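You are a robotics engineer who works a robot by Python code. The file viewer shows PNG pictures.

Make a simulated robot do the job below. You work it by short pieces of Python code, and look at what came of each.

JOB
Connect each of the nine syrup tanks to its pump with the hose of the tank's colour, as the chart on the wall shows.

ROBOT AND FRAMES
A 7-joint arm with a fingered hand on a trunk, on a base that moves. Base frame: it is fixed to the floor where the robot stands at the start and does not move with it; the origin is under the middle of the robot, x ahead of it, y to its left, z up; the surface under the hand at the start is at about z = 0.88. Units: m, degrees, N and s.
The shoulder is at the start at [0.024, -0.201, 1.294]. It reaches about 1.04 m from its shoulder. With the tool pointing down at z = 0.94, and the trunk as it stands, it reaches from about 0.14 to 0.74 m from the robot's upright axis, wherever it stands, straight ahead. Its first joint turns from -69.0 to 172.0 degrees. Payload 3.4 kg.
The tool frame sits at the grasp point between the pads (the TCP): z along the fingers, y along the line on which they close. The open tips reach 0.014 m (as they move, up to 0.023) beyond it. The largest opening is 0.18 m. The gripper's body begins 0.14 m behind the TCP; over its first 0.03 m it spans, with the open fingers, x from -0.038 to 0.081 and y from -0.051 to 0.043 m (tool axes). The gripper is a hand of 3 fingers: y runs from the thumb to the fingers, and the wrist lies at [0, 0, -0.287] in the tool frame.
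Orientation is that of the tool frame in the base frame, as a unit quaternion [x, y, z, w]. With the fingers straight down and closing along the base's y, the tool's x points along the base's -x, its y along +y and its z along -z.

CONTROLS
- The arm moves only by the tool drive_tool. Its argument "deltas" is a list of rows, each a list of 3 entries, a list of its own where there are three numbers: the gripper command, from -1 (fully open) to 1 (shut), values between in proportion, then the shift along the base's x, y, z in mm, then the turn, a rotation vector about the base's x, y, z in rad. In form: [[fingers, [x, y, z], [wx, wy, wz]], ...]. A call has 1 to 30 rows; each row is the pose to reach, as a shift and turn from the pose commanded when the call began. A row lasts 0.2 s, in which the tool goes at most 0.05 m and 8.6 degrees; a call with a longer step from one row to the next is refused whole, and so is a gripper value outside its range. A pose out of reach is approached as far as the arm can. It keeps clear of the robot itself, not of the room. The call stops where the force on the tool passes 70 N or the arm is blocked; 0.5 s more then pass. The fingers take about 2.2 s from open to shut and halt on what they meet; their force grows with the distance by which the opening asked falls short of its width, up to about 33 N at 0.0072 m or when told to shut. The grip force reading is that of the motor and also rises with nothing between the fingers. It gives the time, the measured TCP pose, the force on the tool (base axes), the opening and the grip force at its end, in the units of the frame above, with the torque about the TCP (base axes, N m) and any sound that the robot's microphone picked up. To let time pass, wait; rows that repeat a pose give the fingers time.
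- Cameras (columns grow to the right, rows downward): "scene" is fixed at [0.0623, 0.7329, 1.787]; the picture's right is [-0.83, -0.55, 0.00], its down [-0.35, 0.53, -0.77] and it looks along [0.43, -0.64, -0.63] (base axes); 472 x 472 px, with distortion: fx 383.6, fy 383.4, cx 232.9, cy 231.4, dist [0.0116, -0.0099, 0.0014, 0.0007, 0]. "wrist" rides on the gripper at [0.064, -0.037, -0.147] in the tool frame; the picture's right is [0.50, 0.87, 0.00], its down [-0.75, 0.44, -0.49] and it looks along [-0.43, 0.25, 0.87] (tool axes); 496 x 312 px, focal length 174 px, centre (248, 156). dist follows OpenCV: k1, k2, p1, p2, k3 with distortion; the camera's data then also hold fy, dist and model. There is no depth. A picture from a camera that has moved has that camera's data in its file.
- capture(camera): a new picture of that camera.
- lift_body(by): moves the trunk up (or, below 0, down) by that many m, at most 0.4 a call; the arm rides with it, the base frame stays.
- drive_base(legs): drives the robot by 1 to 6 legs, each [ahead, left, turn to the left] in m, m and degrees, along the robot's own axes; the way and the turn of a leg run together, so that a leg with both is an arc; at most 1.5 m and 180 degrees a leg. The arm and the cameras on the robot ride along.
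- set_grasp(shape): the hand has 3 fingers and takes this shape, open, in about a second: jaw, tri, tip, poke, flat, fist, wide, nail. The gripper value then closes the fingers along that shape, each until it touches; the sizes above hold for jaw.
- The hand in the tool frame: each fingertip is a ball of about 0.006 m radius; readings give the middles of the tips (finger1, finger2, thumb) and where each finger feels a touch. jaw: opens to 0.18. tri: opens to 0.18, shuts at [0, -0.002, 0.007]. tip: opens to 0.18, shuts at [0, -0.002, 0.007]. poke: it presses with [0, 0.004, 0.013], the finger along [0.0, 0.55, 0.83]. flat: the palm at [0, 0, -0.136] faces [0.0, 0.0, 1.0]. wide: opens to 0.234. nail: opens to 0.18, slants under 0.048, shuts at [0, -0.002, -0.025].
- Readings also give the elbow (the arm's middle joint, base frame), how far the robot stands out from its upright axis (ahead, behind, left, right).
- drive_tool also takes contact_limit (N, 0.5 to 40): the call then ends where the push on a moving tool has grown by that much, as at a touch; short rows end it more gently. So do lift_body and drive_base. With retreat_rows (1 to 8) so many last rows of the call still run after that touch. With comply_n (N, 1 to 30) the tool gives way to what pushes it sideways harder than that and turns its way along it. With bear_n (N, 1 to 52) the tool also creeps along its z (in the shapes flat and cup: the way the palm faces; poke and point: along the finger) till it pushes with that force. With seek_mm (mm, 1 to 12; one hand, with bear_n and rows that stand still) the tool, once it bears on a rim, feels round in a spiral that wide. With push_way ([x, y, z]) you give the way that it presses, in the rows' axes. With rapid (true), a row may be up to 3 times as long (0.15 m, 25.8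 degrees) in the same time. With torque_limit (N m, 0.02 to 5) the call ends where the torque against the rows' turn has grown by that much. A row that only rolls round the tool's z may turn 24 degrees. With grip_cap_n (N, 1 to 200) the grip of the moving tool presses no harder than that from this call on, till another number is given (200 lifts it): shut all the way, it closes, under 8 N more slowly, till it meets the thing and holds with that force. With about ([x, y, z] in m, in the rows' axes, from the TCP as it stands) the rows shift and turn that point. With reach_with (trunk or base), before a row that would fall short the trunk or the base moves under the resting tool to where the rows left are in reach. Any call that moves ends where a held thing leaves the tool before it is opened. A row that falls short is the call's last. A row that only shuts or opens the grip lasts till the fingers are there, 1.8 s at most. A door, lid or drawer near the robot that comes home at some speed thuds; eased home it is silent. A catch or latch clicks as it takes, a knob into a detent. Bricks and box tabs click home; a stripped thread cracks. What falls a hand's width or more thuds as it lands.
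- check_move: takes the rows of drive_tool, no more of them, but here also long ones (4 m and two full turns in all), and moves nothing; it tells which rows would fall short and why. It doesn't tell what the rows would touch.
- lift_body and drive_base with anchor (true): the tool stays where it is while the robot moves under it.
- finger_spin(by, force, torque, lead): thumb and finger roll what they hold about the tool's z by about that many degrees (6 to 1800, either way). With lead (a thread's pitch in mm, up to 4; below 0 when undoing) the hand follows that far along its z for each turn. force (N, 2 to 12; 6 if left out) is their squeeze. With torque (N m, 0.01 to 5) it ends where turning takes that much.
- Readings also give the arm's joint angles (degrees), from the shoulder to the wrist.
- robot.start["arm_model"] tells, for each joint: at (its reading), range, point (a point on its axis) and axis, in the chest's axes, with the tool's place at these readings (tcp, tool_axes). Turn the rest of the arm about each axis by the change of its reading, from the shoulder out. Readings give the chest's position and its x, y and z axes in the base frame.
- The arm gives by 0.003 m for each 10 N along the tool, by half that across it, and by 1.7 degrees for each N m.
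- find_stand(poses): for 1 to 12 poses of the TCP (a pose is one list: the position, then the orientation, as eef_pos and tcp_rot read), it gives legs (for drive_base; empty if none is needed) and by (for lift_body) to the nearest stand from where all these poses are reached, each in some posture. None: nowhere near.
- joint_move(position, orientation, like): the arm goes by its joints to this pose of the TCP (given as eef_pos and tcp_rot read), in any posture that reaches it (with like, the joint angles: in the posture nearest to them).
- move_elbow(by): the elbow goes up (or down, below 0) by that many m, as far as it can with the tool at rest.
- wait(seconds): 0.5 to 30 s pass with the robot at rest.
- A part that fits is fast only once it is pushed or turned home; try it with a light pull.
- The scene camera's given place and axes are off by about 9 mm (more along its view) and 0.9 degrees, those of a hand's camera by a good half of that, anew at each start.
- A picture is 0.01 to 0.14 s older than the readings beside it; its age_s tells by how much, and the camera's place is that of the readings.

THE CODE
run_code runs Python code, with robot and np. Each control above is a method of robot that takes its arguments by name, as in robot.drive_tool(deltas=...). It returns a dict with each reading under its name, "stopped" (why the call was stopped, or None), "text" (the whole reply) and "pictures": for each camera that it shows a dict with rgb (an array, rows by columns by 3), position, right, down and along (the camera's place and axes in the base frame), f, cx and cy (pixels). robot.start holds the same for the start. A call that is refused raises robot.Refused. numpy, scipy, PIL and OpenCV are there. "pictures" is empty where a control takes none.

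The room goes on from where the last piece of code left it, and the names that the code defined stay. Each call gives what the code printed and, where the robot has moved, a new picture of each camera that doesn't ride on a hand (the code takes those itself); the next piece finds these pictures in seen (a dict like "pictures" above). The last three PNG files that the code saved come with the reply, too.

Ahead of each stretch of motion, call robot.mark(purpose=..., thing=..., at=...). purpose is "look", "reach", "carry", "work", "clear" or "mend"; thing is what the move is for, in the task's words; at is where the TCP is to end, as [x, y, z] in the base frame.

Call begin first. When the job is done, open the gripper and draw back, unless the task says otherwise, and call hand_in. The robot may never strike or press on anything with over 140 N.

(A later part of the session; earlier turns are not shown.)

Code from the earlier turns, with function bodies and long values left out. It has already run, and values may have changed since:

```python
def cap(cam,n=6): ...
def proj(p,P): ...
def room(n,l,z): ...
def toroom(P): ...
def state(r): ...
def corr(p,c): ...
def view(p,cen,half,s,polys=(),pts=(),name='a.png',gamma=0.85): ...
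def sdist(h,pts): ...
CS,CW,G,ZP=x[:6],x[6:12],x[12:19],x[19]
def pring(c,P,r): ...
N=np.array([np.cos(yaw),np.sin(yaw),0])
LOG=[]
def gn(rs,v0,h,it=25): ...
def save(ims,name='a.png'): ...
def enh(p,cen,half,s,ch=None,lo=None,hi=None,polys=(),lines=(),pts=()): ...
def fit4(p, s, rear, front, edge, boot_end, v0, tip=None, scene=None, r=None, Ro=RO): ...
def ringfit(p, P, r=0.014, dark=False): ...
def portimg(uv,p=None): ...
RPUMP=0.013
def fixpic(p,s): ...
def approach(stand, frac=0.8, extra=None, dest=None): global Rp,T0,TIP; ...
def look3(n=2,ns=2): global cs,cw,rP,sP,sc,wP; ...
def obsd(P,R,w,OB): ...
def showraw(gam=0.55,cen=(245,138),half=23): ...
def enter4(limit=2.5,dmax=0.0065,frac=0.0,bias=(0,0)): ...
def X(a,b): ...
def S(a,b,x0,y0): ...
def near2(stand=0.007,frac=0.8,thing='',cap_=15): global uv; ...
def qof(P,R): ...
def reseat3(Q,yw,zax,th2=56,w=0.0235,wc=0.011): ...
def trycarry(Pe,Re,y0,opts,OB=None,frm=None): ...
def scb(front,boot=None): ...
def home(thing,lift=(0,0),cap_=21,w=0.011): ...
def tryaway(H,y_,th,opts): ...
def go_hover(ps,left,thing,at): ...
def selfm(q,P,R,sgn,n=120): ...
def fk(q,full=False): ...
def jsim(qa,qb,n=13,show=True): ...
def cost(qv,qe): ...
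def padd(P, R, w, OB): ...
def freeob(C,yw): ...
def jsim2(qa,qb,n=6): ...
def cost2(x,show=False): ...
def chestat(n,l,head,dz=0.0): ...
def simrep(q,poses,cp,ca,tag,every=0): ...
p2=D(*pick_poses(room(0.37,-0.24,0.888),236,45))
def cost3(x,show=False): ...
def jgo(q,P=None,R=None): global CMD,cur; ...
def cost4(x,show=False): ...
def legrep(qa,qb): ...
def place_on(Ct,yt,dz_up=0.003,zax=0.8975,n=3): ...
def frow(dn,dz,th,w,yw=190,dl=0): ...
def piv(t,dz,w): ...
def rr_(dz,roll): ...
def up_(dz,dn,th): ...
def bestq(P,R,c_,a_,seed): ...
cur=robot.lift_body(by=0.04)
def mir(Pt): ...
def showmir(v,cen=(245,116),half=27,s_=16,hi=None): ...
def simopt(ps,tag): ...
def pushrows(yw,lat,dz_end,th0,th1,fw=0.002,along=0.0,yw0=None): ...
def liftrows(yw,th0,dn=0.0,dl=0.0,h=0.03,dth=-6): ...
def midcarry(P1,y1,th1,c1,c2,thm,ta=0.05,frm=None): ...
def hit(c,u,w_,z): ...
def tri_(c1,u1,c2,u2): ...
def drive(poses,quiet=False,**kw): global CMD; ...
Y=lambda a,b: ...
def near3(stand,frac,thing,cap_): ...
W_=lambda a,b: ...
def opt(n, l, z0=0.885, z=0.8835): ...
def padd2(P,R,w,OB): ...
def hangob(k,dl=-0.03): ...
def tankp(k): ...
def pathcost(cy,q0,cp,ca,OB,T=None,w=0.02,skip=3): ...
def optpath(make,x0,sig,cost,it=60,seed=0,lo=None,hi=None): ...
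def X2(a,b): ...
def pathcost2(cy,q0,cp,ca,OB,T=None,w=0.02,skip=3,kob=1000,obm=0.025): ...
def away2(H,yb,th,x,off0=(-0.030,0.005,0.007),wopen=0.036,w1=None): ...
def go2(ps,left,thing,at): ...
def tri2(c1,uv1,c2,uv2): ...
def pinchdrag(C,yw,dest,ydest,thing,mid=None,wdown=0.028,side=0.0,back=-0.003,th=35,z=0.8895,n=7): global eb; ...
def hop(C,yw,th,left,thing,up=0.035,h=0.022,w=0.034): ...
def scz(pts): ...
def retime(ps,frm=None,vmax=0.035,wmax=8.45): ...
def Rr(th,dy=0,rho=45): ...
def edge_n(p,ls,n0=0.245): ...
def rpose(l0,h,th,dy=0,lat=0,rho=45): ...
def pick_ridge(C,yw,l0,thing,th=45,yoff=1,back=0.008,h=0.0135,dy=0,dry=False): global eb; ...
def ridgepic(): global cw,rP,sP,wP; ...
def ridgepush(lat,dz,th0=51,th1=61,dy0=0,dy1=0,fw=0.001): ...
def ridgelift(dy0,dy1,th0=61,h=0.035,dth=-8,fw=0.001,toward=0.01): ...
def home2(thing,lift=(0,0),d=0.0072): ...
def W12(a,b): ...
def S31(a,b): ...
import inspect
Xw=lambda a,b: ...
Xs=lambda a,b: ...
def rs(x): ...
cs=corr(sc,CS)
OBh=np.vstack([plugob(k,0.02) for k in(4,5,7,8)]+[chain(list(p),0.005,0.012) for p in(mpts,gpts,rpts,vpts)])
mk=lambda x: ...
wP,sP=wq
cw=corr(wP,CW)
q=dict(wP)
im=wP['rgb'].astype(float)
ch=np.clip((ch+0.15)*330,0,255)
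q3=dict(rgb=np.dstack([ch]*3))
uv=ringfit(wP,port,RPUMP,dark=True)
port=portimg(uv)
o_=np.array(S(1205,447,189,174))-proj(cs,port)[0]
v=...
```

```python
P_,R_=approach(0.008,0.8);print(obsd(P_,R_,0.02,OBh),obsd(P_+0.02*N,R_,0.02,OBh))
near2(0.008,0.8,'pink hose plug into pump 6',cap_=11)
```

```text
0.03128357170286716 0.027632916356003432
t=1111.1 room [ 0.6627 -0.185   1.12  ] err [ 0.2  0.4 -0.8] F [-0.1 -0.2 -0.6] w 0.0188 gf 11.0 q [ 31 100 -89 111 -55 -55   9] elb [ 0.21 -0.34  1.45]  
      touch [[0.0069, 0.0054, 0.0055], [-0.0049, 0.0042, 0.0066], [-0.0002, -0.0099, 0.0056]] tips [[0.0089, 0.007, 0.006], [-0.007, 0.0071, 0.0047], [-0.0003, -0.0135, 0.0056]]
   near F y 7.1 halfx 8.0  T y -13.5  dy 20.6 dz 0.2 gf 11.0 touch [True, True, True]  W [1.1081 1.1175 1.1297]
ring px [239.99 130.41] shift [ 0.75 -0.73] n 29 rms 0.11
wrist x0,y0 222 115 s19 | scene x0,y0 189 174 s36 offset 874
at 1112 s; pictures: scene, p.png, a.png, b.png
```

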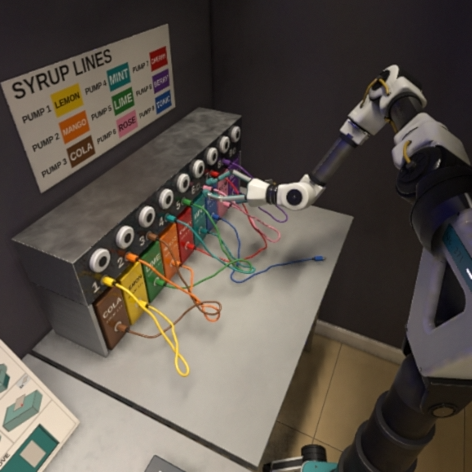

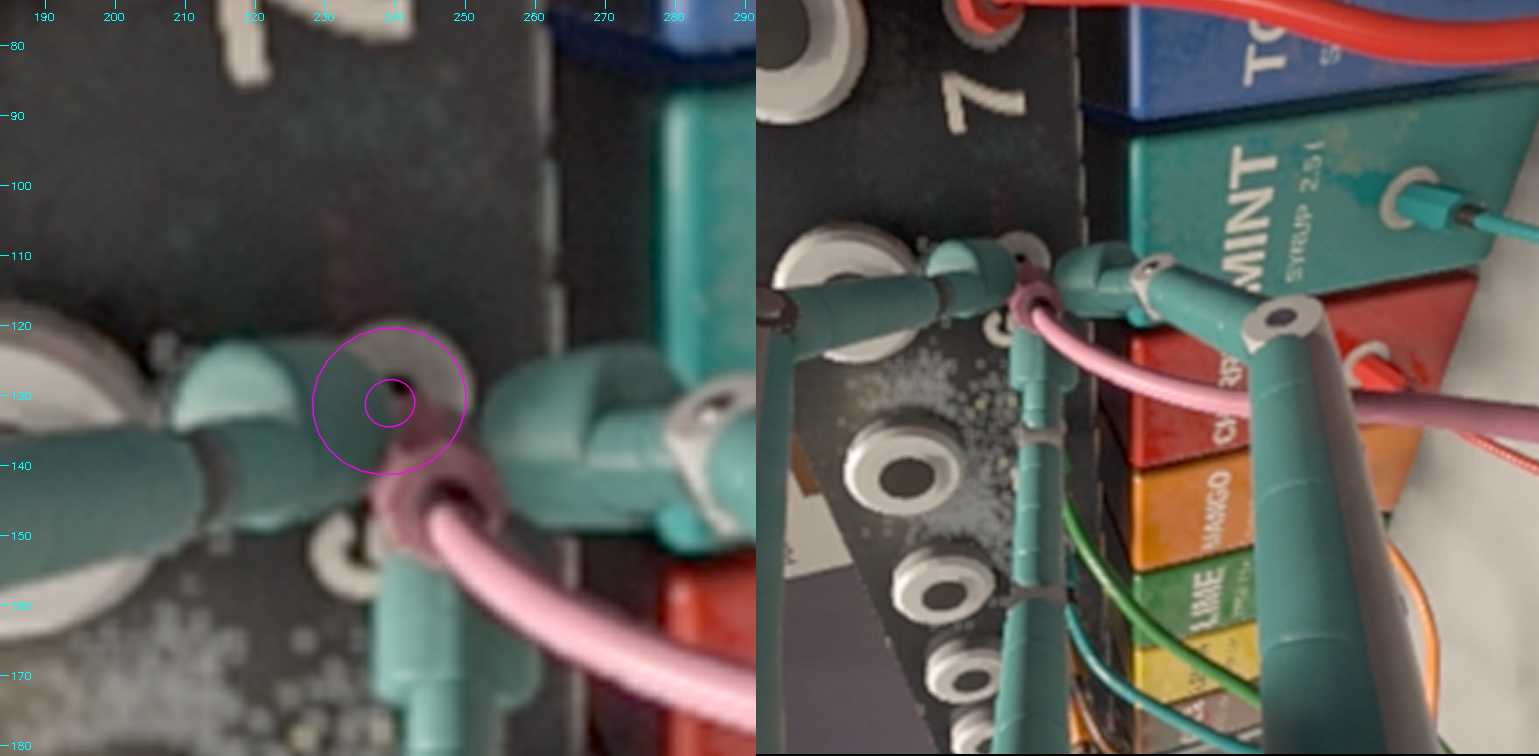

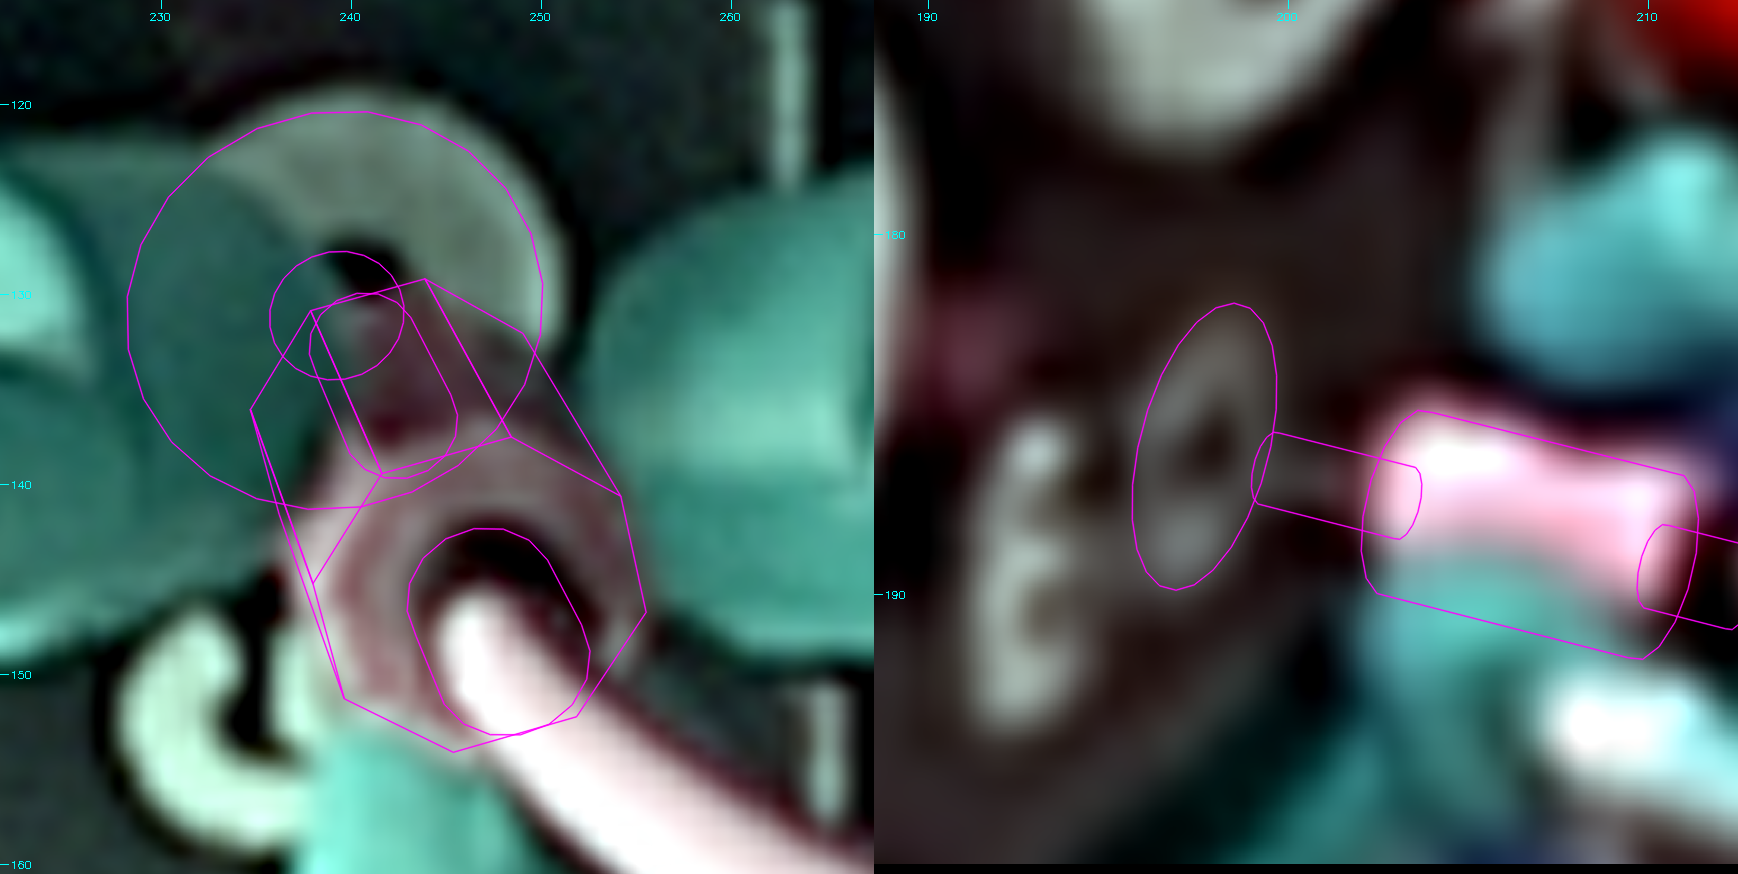

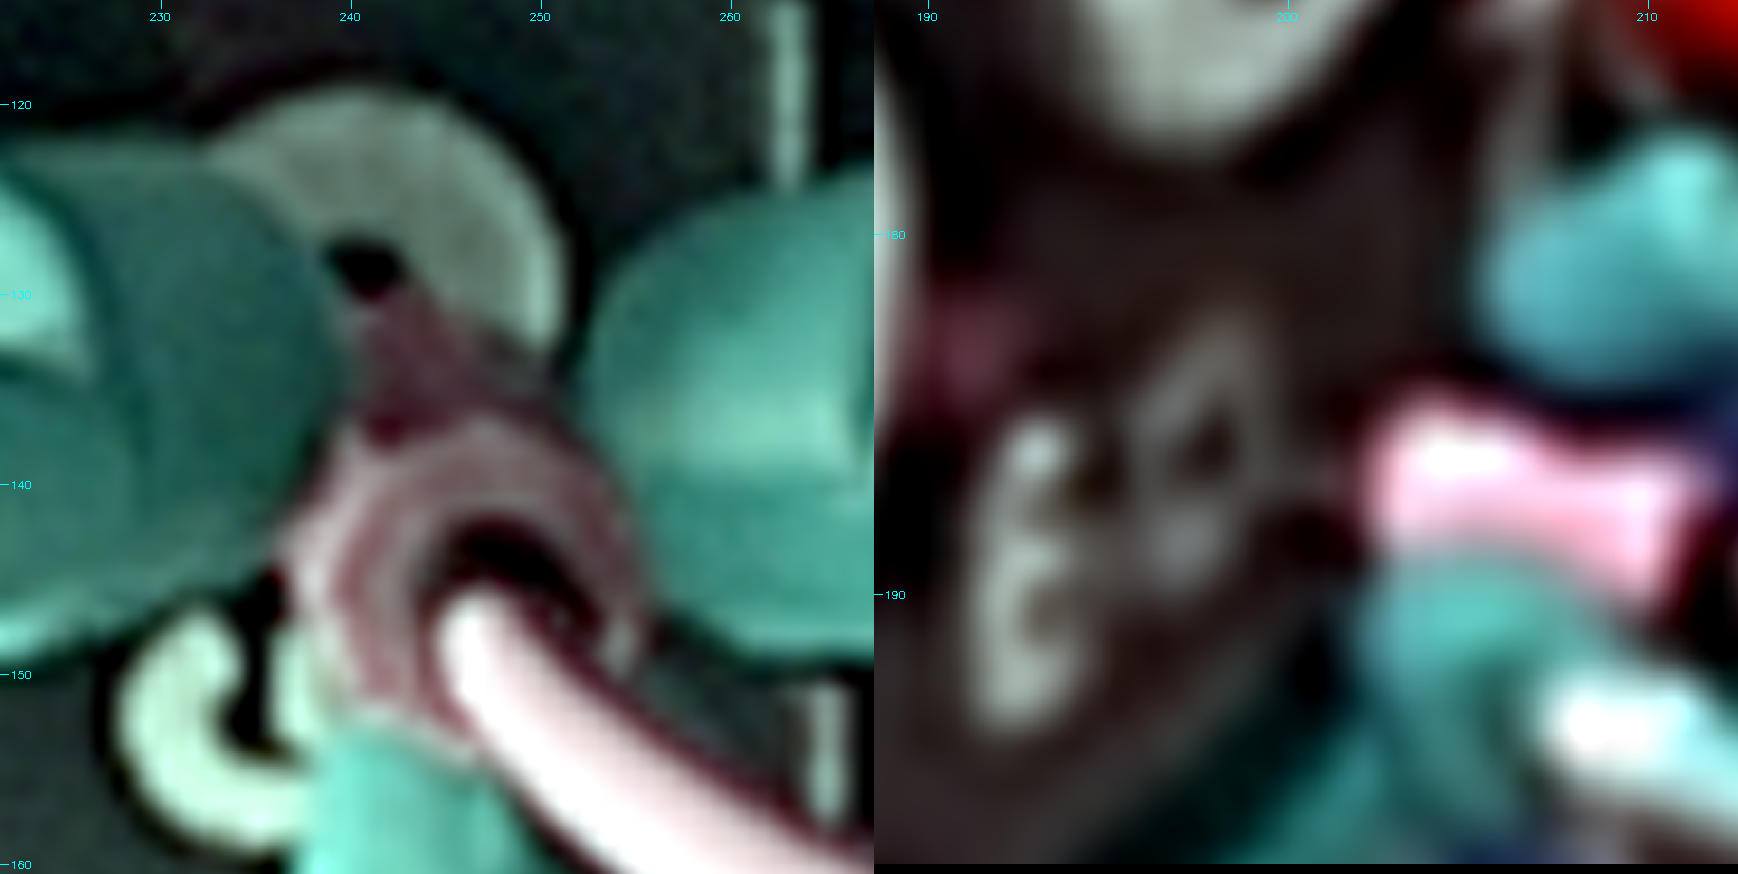

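```python
port=portimg(uv);print(toroom(port).round(4))
o_=np.array(S(1205,447,189,174))-proj(cs,port)[0];print(o_)
v=fit4(wP,sP,{0:X(330,585),1:X(378,455),2:X(503,415),3:X(615,478)},{2:X(412,288),3:X(522,340)},[X(277,535),X(290,610),X(330,705),X(450,768),X(650,615),X(570,410),X(365,303)],X(495,640),v,scene=lambda C,d:list((proj(cs,C+0.0124*d)[0]+o_-S(1385,490,189,174))/0.6)+list((proj(cs,C-0.0124*d)[0]+o_-S(1668,550,189,174))/0.7))
showraw()
```

```text
[ 0.7033 -0.1859  1.1203]
[-0.8102 -0.1314]
v [ -0.0002  -0.0032   0.0076  82.2165 -10.919  -44.9518] sd [0.4 0.3 1.1 0.8 0.8 1.5] 
res [-2.2 -0.5 -0.2  1.2  0.3  1.2  0.3  0.8  0.4  0.3 -0.9  0.5 -0.3  2.   1.9  2.1  1.1  0.8  0.3  1.4  0.9  1.4  0.3  0.2  0.3 -0.7 -1.4 -0.4  1.8]
along [-4.4 -2.6 -0.3] above [-9.9 -9.8 10.5] side [ 7.2 -8.6 -1.4] tip px [240.2 133.9] dir [0.997 0.078 0.02 ] tip rel [-7.8  1.2  1.1]
wrist x0,y0 222 115 s19 | scene x0,y0 189 174 s36 offset 874
at 1112 s; pictures: a.png, b.png
```

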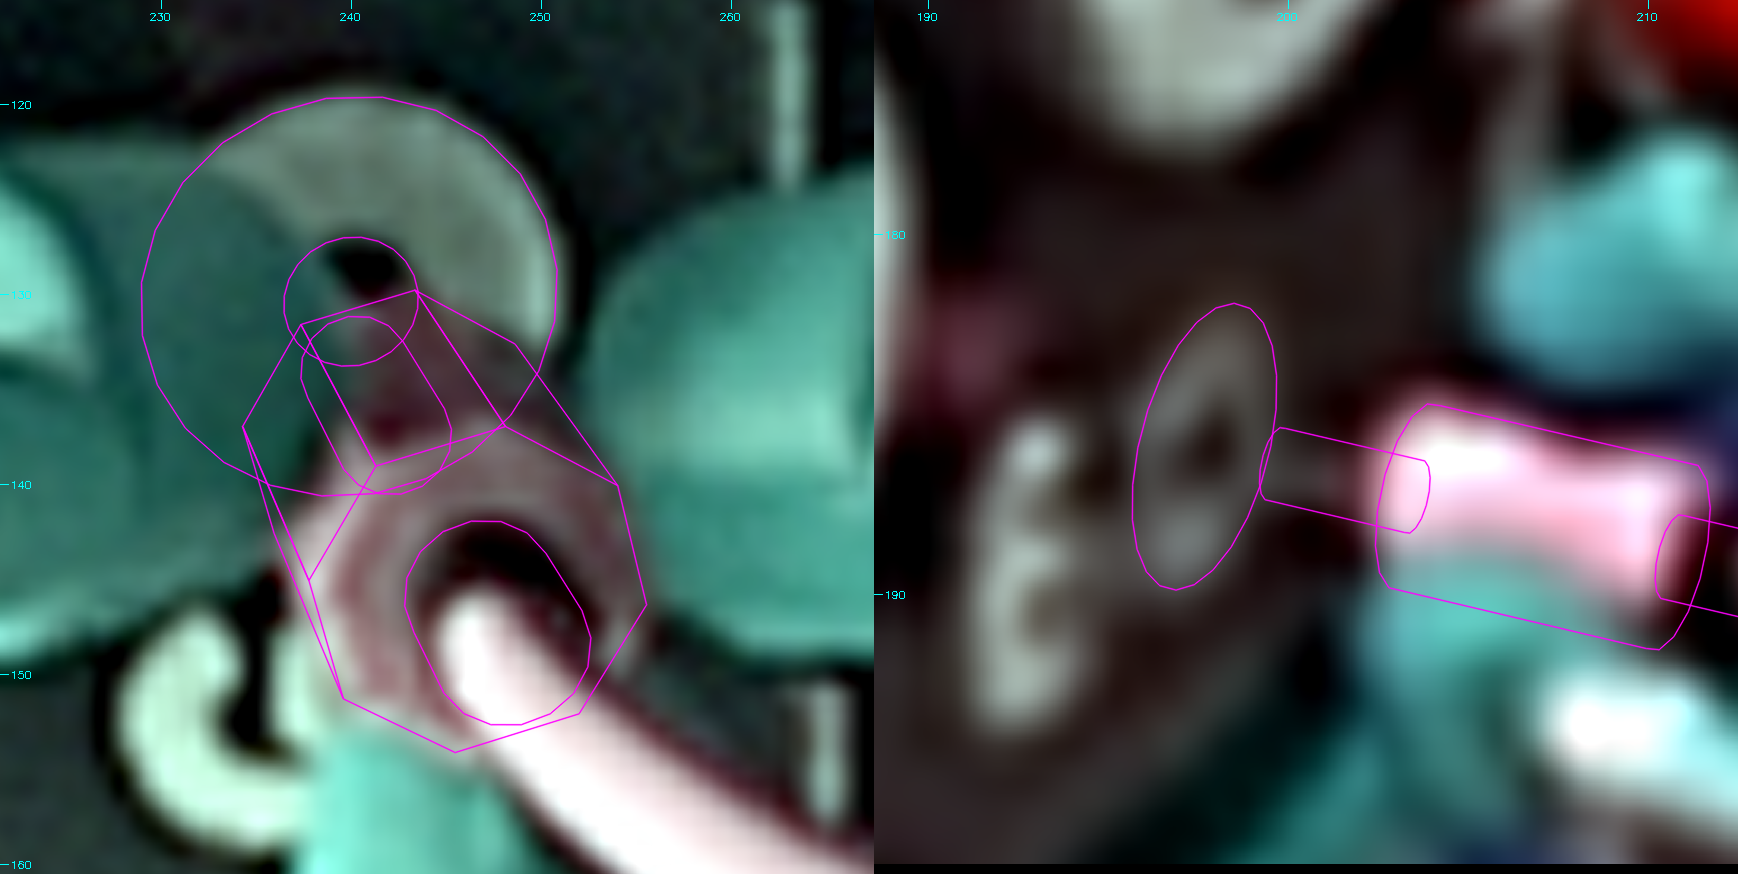

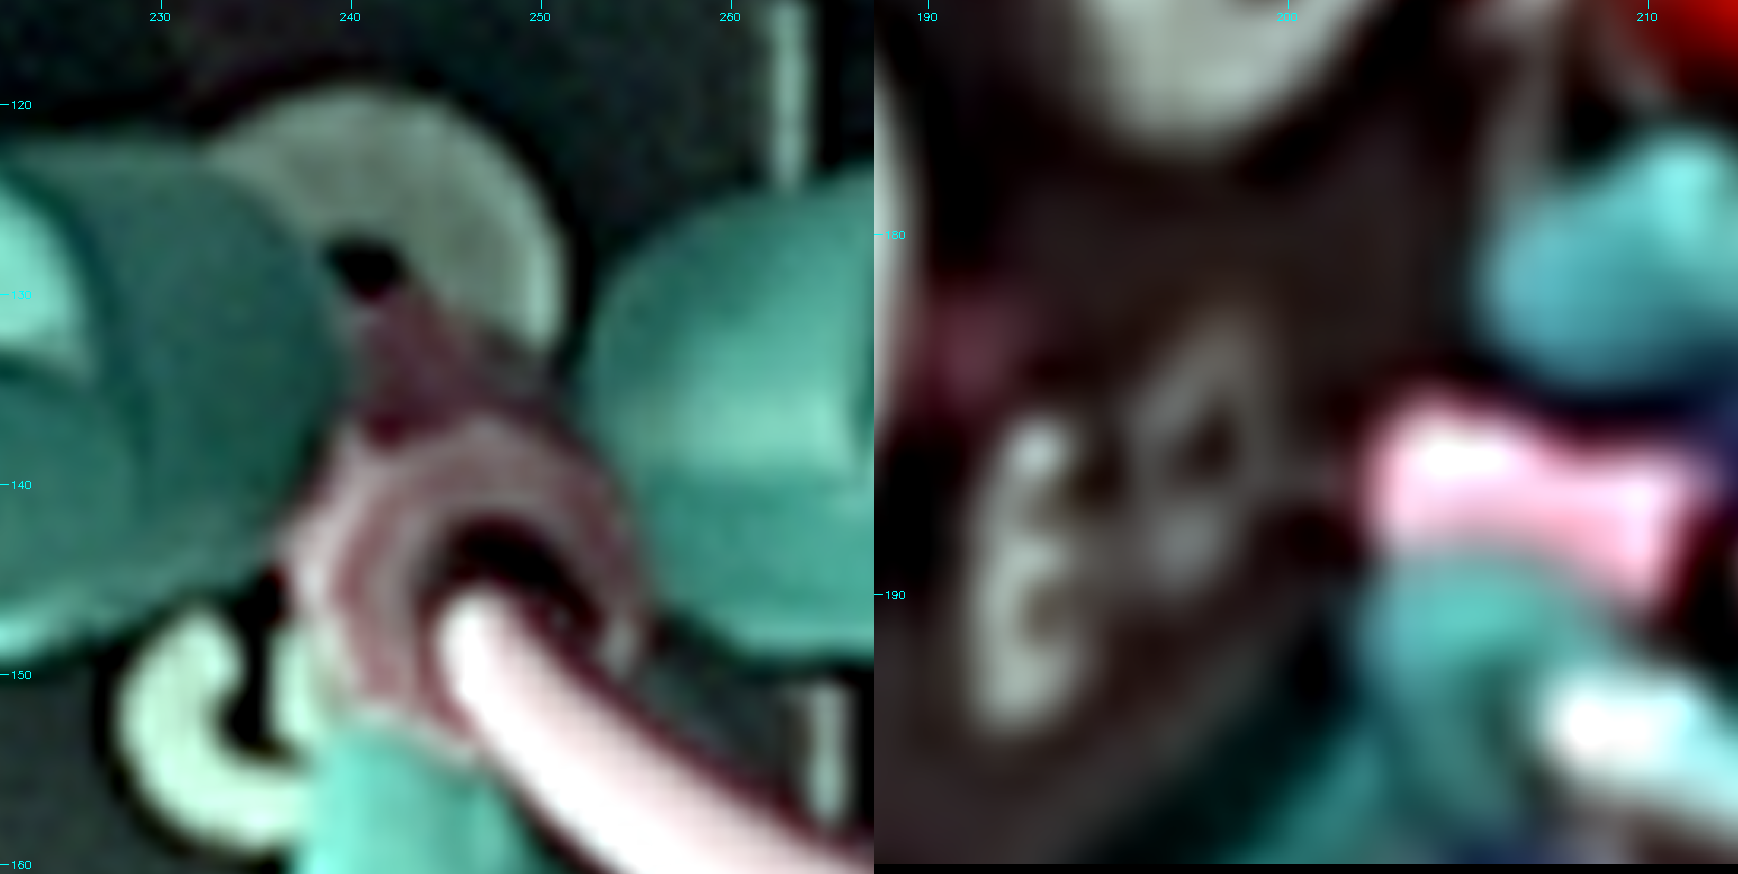

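```python
dep=enter4(frac=0.5);look3(1,2);showraw()
```

```text
t=1115.0 room [ 0.6705 -0.1848  1.1212] err [-2.2  1.1  0.9] F [-0.7 -0.2  0.2] w 0.0191 gf 10.5 q [ 31  99 -88 111 -50 -55   6] elb [ 0.21 -0.34  1.45] STOP stopped in row 5: the force on the tool changed by as much as was asked; th 
      touch [[0.0061, 0.0043, 0.0049], [-0.0038, 0.0043, 0.0047], [-0.0006, -0.0101, 0.006]] tips [[0.0089, 0.007, 0.006], [-0.007, 0.0071, 0.0047], [-0.0003, -0.0135, 0.0056]]
in [1.  0.4 2.2]
   entered F y 7.1 halfx 8.0  T y -13.5  dy 20.6 dz 0.2 gf 10.5 touch [True, True, True]  W [1.1093 1.1186 1.1309]
wrist x0,y0 222 115 s19 | scene x0,y0 189 174 s36 offset 874
at 1116 s; pictures: scene, p.png, a.png, b.png
```

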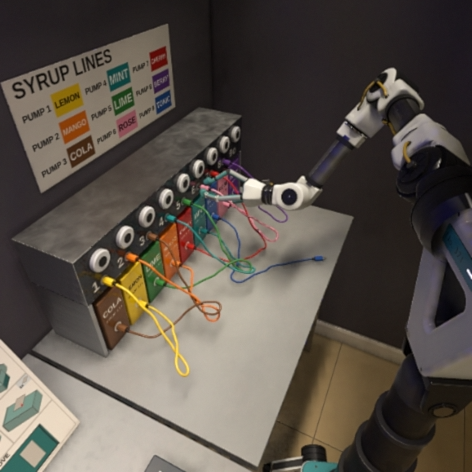

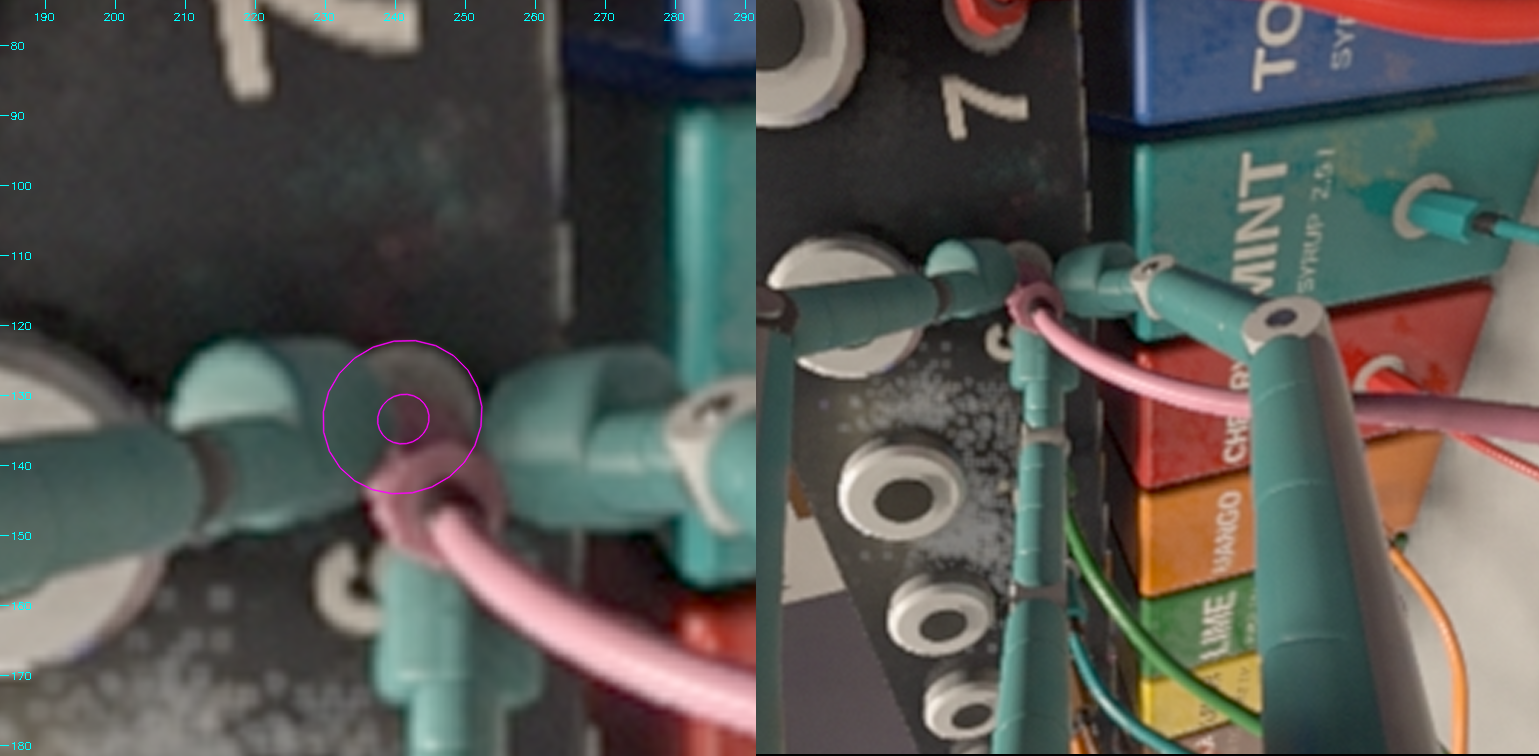

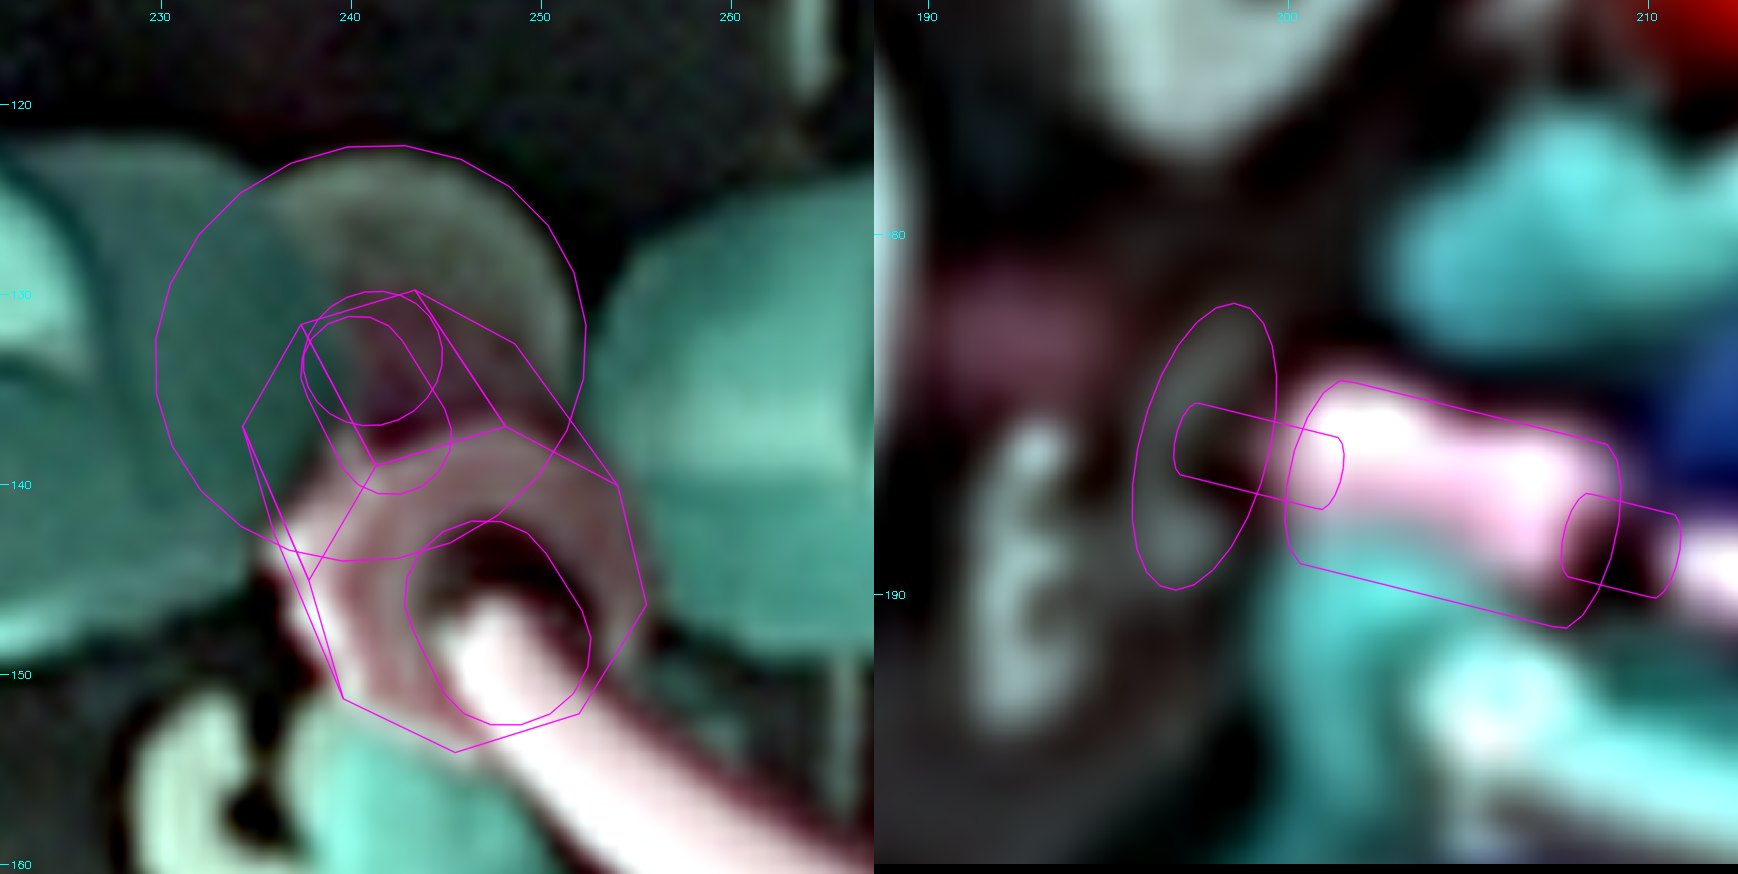

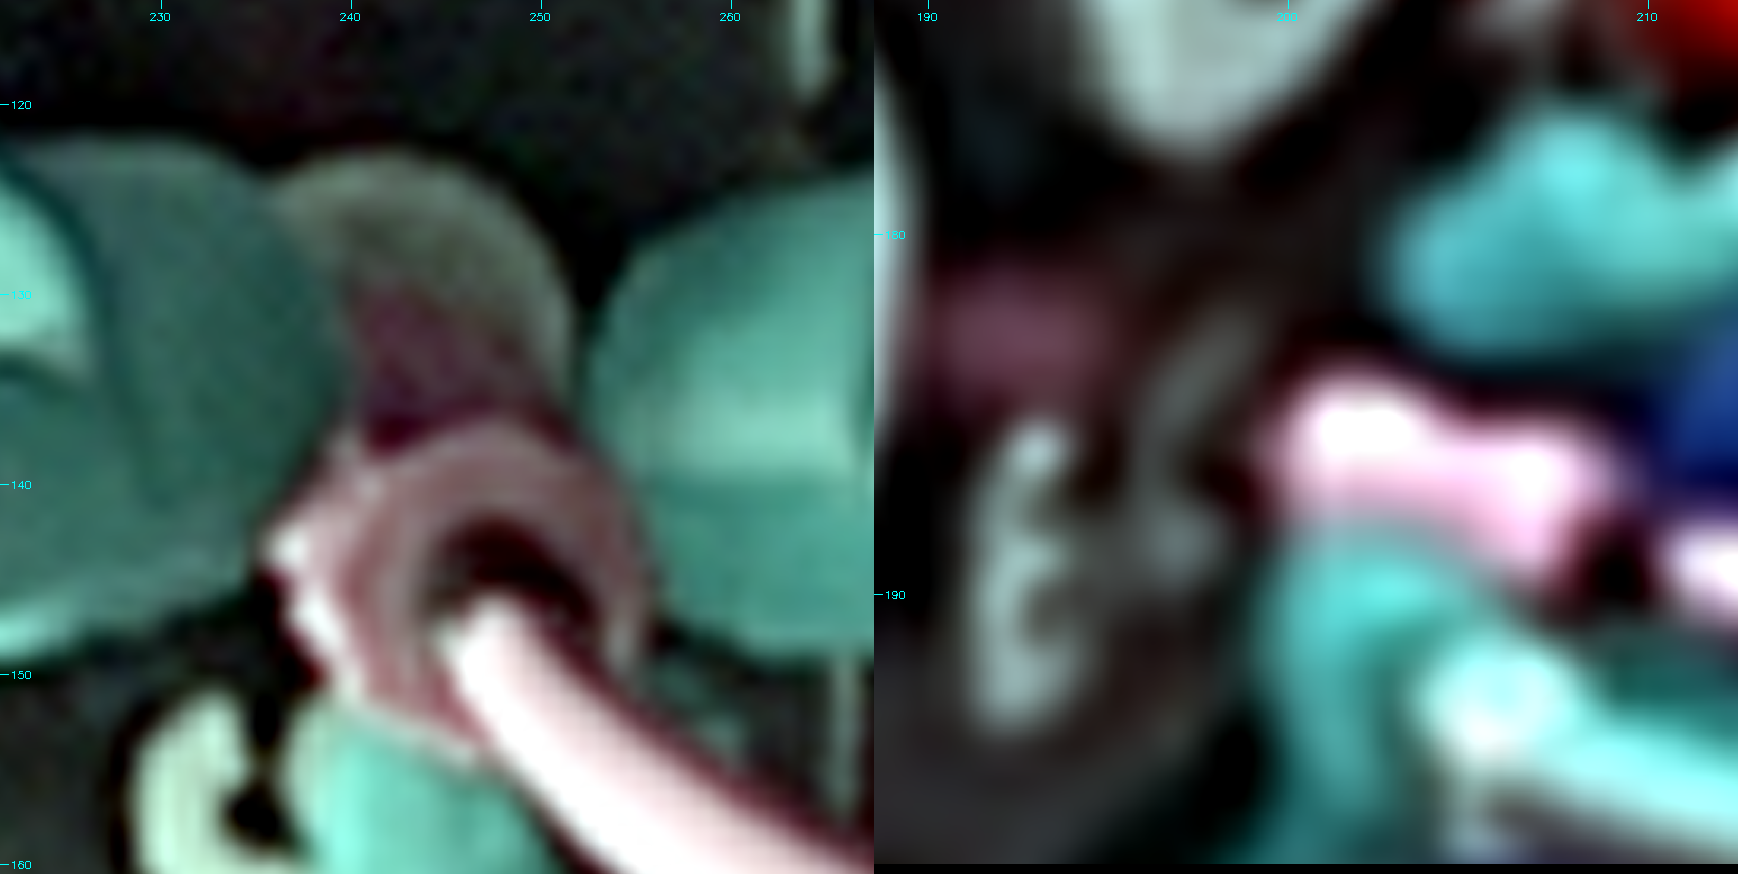

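```python
port_old=port.copy()
uv=ringfit(wP,port,RPUMP,dark=True);p2=portimg(uv);print(toroom(p2).round(4),toroom(port).round(4))
q=dict(wP);q['rgb']=255*(wP['rgb']/255)**0.45
im=wP['rgb'].astype(float);ch=(im[...,0]-im[...,1])/(im.mean(2)+8);ch=np.clip((ch+0.05)*300,0,255);q3=dict(rgb=np.dstack([ch]*3))
save([enh(q,(245,138),23,19,lo=np.array([60]*3),hi=np.array([190]*3),polys=[pring(cw,p2,RPUMP)]),view(q3,(245,138),23,19,(),(),None,1.0)],'a.png')
print(cur['text'][:900])
for tag,r_ in LOG[-3:]: print(tag,toroom(np.array(r_['force'] if 'force' in r_ else r_['tool_force'])).round(2) if ('force' in r_ or 'tool_force' in r_) else list(r_.keys()))
```

```text
Traceback (most recent call last):
  File "code596", line 2, in <module>
    uv=ringfit(wP,port,RPUMP,dark=True);p2=portimg(uv);print(toroom(p2).round(4),toroom(port).round(4))
                                           ~~~~~~~^^^^
  File "code209", line 18, in portimg
    o,d=ray(corr(p or wP,CW),*uv);return o+d*(((port-o)@N)/(d@N))
        ~~~^^^^^^^^^^^^^^^^^^^^^^
TypeError: Value after * must be an iterable, not NoneType
at 1116 s; pictures: none, as the robot has not moved
```

```python
q=dict(wP);q['rgb']=255*(wP['rgb']/255)**0.45
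im=wP['rgb'].astype(float);ch=(im[...,0]-im[...,1])/(im.mean(2)+8);ch=np.clip((ch+0.05)*300,0,255);q3=dict(rgb=np.dstack([ch]*3))
save([enh(q,(245,138),23,19,lo=np.array([70]*3),hi=np.array([170]*3)),view(q3,(245,138),23,19,(),(),None,1.0)],'a.png')
print(cur['text'][:1200])
```

```text
time: 1115.0
eef_pos: [0.6908, -0.0806, 1.1212]
tcp_rot: [-0.395, 0.67, -0.25, 0.577]
ft_force: [-0.7, -0.3, 0.2]
moment: [-0.02, -0.06, 0.0]
gripper_width: 0.0191
grip_force: 10.5
shape: tri
fingertips: [[0.0089, 0.007, 0.006], [-0.007, 0.0071, 0.0047], [-0.0003, -0.0135, 0.0056]]
touch: [[0.0061, 0.0043, 0.0049], [-0.0038, 0.0043, 0.0047], [-0.0006, -0.0101, 0.006]]
joint angles: [31.3, 98.7, -87.5, 111.0, -50.3, -55.2, 5.7]
elbow: [0.2601, -0.3038, 1.4469]
joints allow a turn about the tool's z of: [170.0, -180.0]
trunk travel left (down, up): [-0.528, 0.014]
robot x, y, heading: [-0.0412, 0.1972, 30.2]
stands out: [0.509, 0.292, 0.26, 0.663]
chest position: [-0.0337, 0.1935, 1.422]
chest axes: [[0.8651, 0.5016, -0.0006], [-0.5016, 0.8651, 0.0065], [0.0038, -0.0053, 1.0]]
stopped in row 5: the force on the tool changed by as much as was asked; the commanded pose now lies on the row's line, as far along as the tool got
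at 1116 s; pictures: a.png
```

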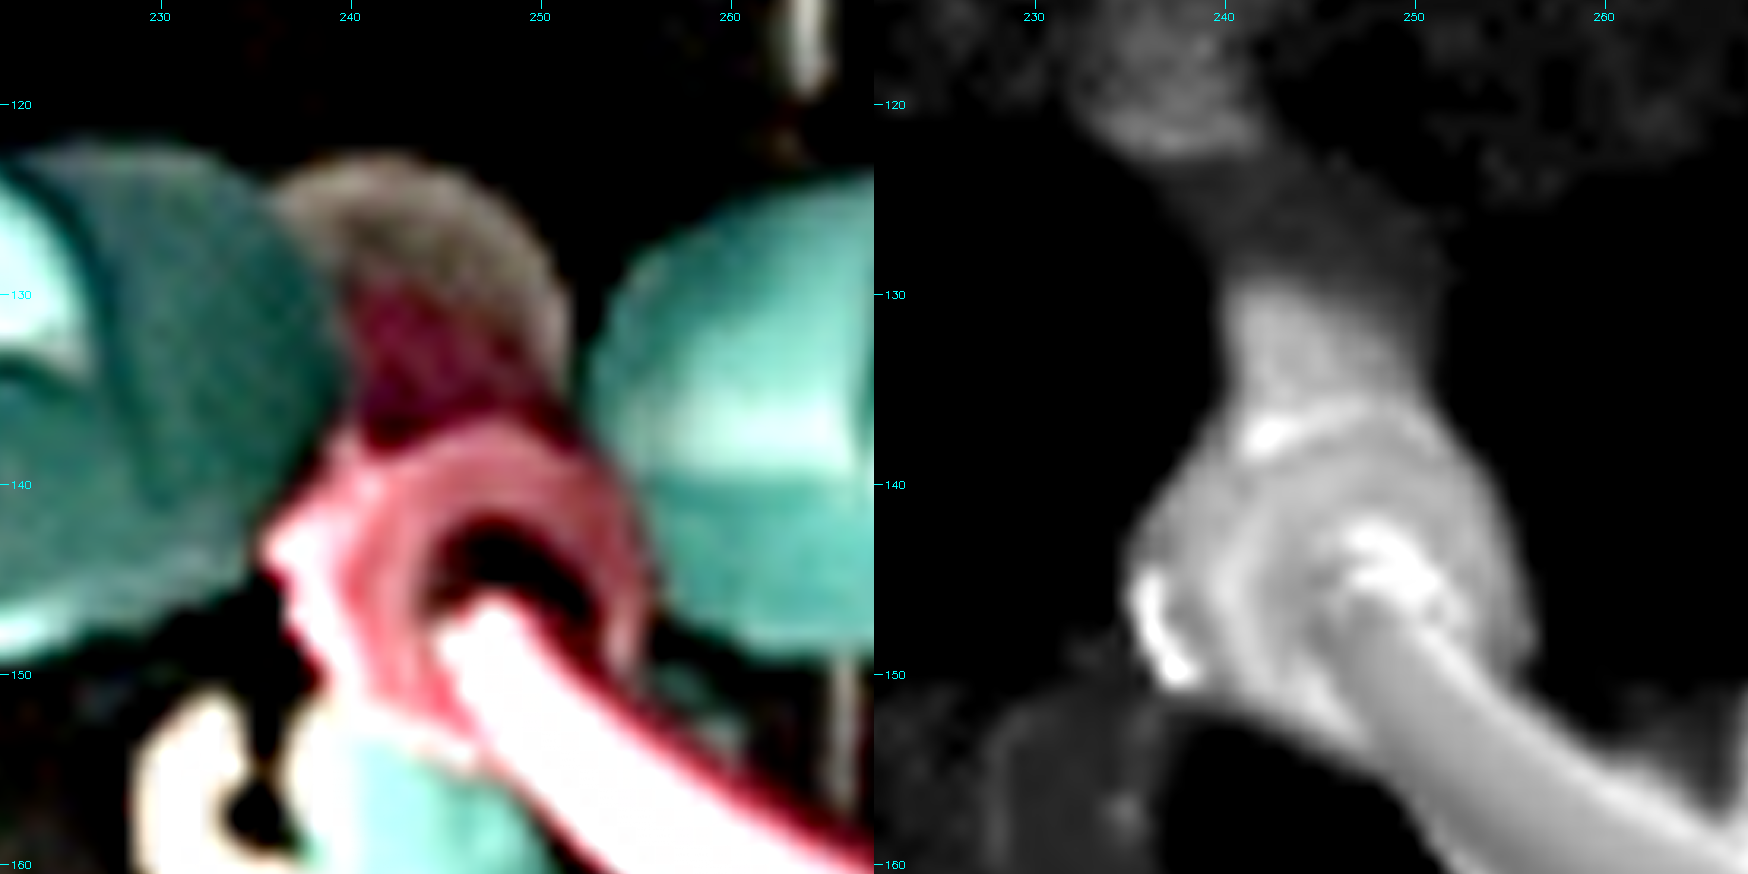

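```python
ring_pts=np.array([X(*p) for p in[(275,188),(325,160),(390,148),(460,168),(520,213),(558,272),(575,330),(572,375)]])
def rs(x): return sdist(pring(cw,port+room(0,x[0],x[1]),RPUMP).astype(np.float32),ring_pts)/0.3
x,res,S_=gn(rs,[0,0],[2e-4,2e-4],it=10);print(x*1e3,res.round(1))
port=port+room(0,x[0],x[1]);o_=np.array(S(1205,447,189,174))-proj(cs,port)[0];print(toroom(port).round(4),o_)
v=fit4(wP,sP,{0:X(325,590),1:X(376,460),2:X(503,417),3:X(612,478)},{2:X(412,290),3:X(520,345)},[X(262,545),X(287,610),X(335,705),X(465,770),X(655,600),X(570,410),X(360,300)],X(497,645),v,scene=lambda C,d:list((proj(cs,C+0.0124*d)[0]+o_-S(1295,460,189,174))/0.6)+list((proj(cs,C-0.0164*d)[0]+o_-S(1620,555,189,174))/0.5))
showraw()
```

```text
[0.4351 0.5445] [-1.7 -0.   1.2  0.6  0.1 -0.4 -0.3 -0.7]
[ 0.7033 -0.1855  1.1209] [-0.7338 -0.0543]
v [ -0.0003  -0.0033   0.0074  81.6553 -11.5561 -45.3664] sd [0.4 0.2 1.  0.8 0.7 1.3] 
res [-1.6 -0.7  0.   0.8  0.2  1.1  0.6  0.8 -0.4  0.4 -1.5  0.1  1.3  1.9  1.4  2.3  1.1  1.2  1.   1.5  0.6  1.6  0.6  0.3 -0.3 -0.6 -1.4 -0.5  1.8]
along [-4.5 -2.6 -0.1] above [-10.   -9.9  10.4] side [ 7.3 -8.5 -1.2] tip px [239.8 134.2] dir [0.999 0.048 0.024] tip rel [0.9 0.5 1. ]
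wrist x0,y0 222 115 s19 | scene x0,y0 189 174 s36 offset 874
at 1116 s; pictures: a.png, b.png
```

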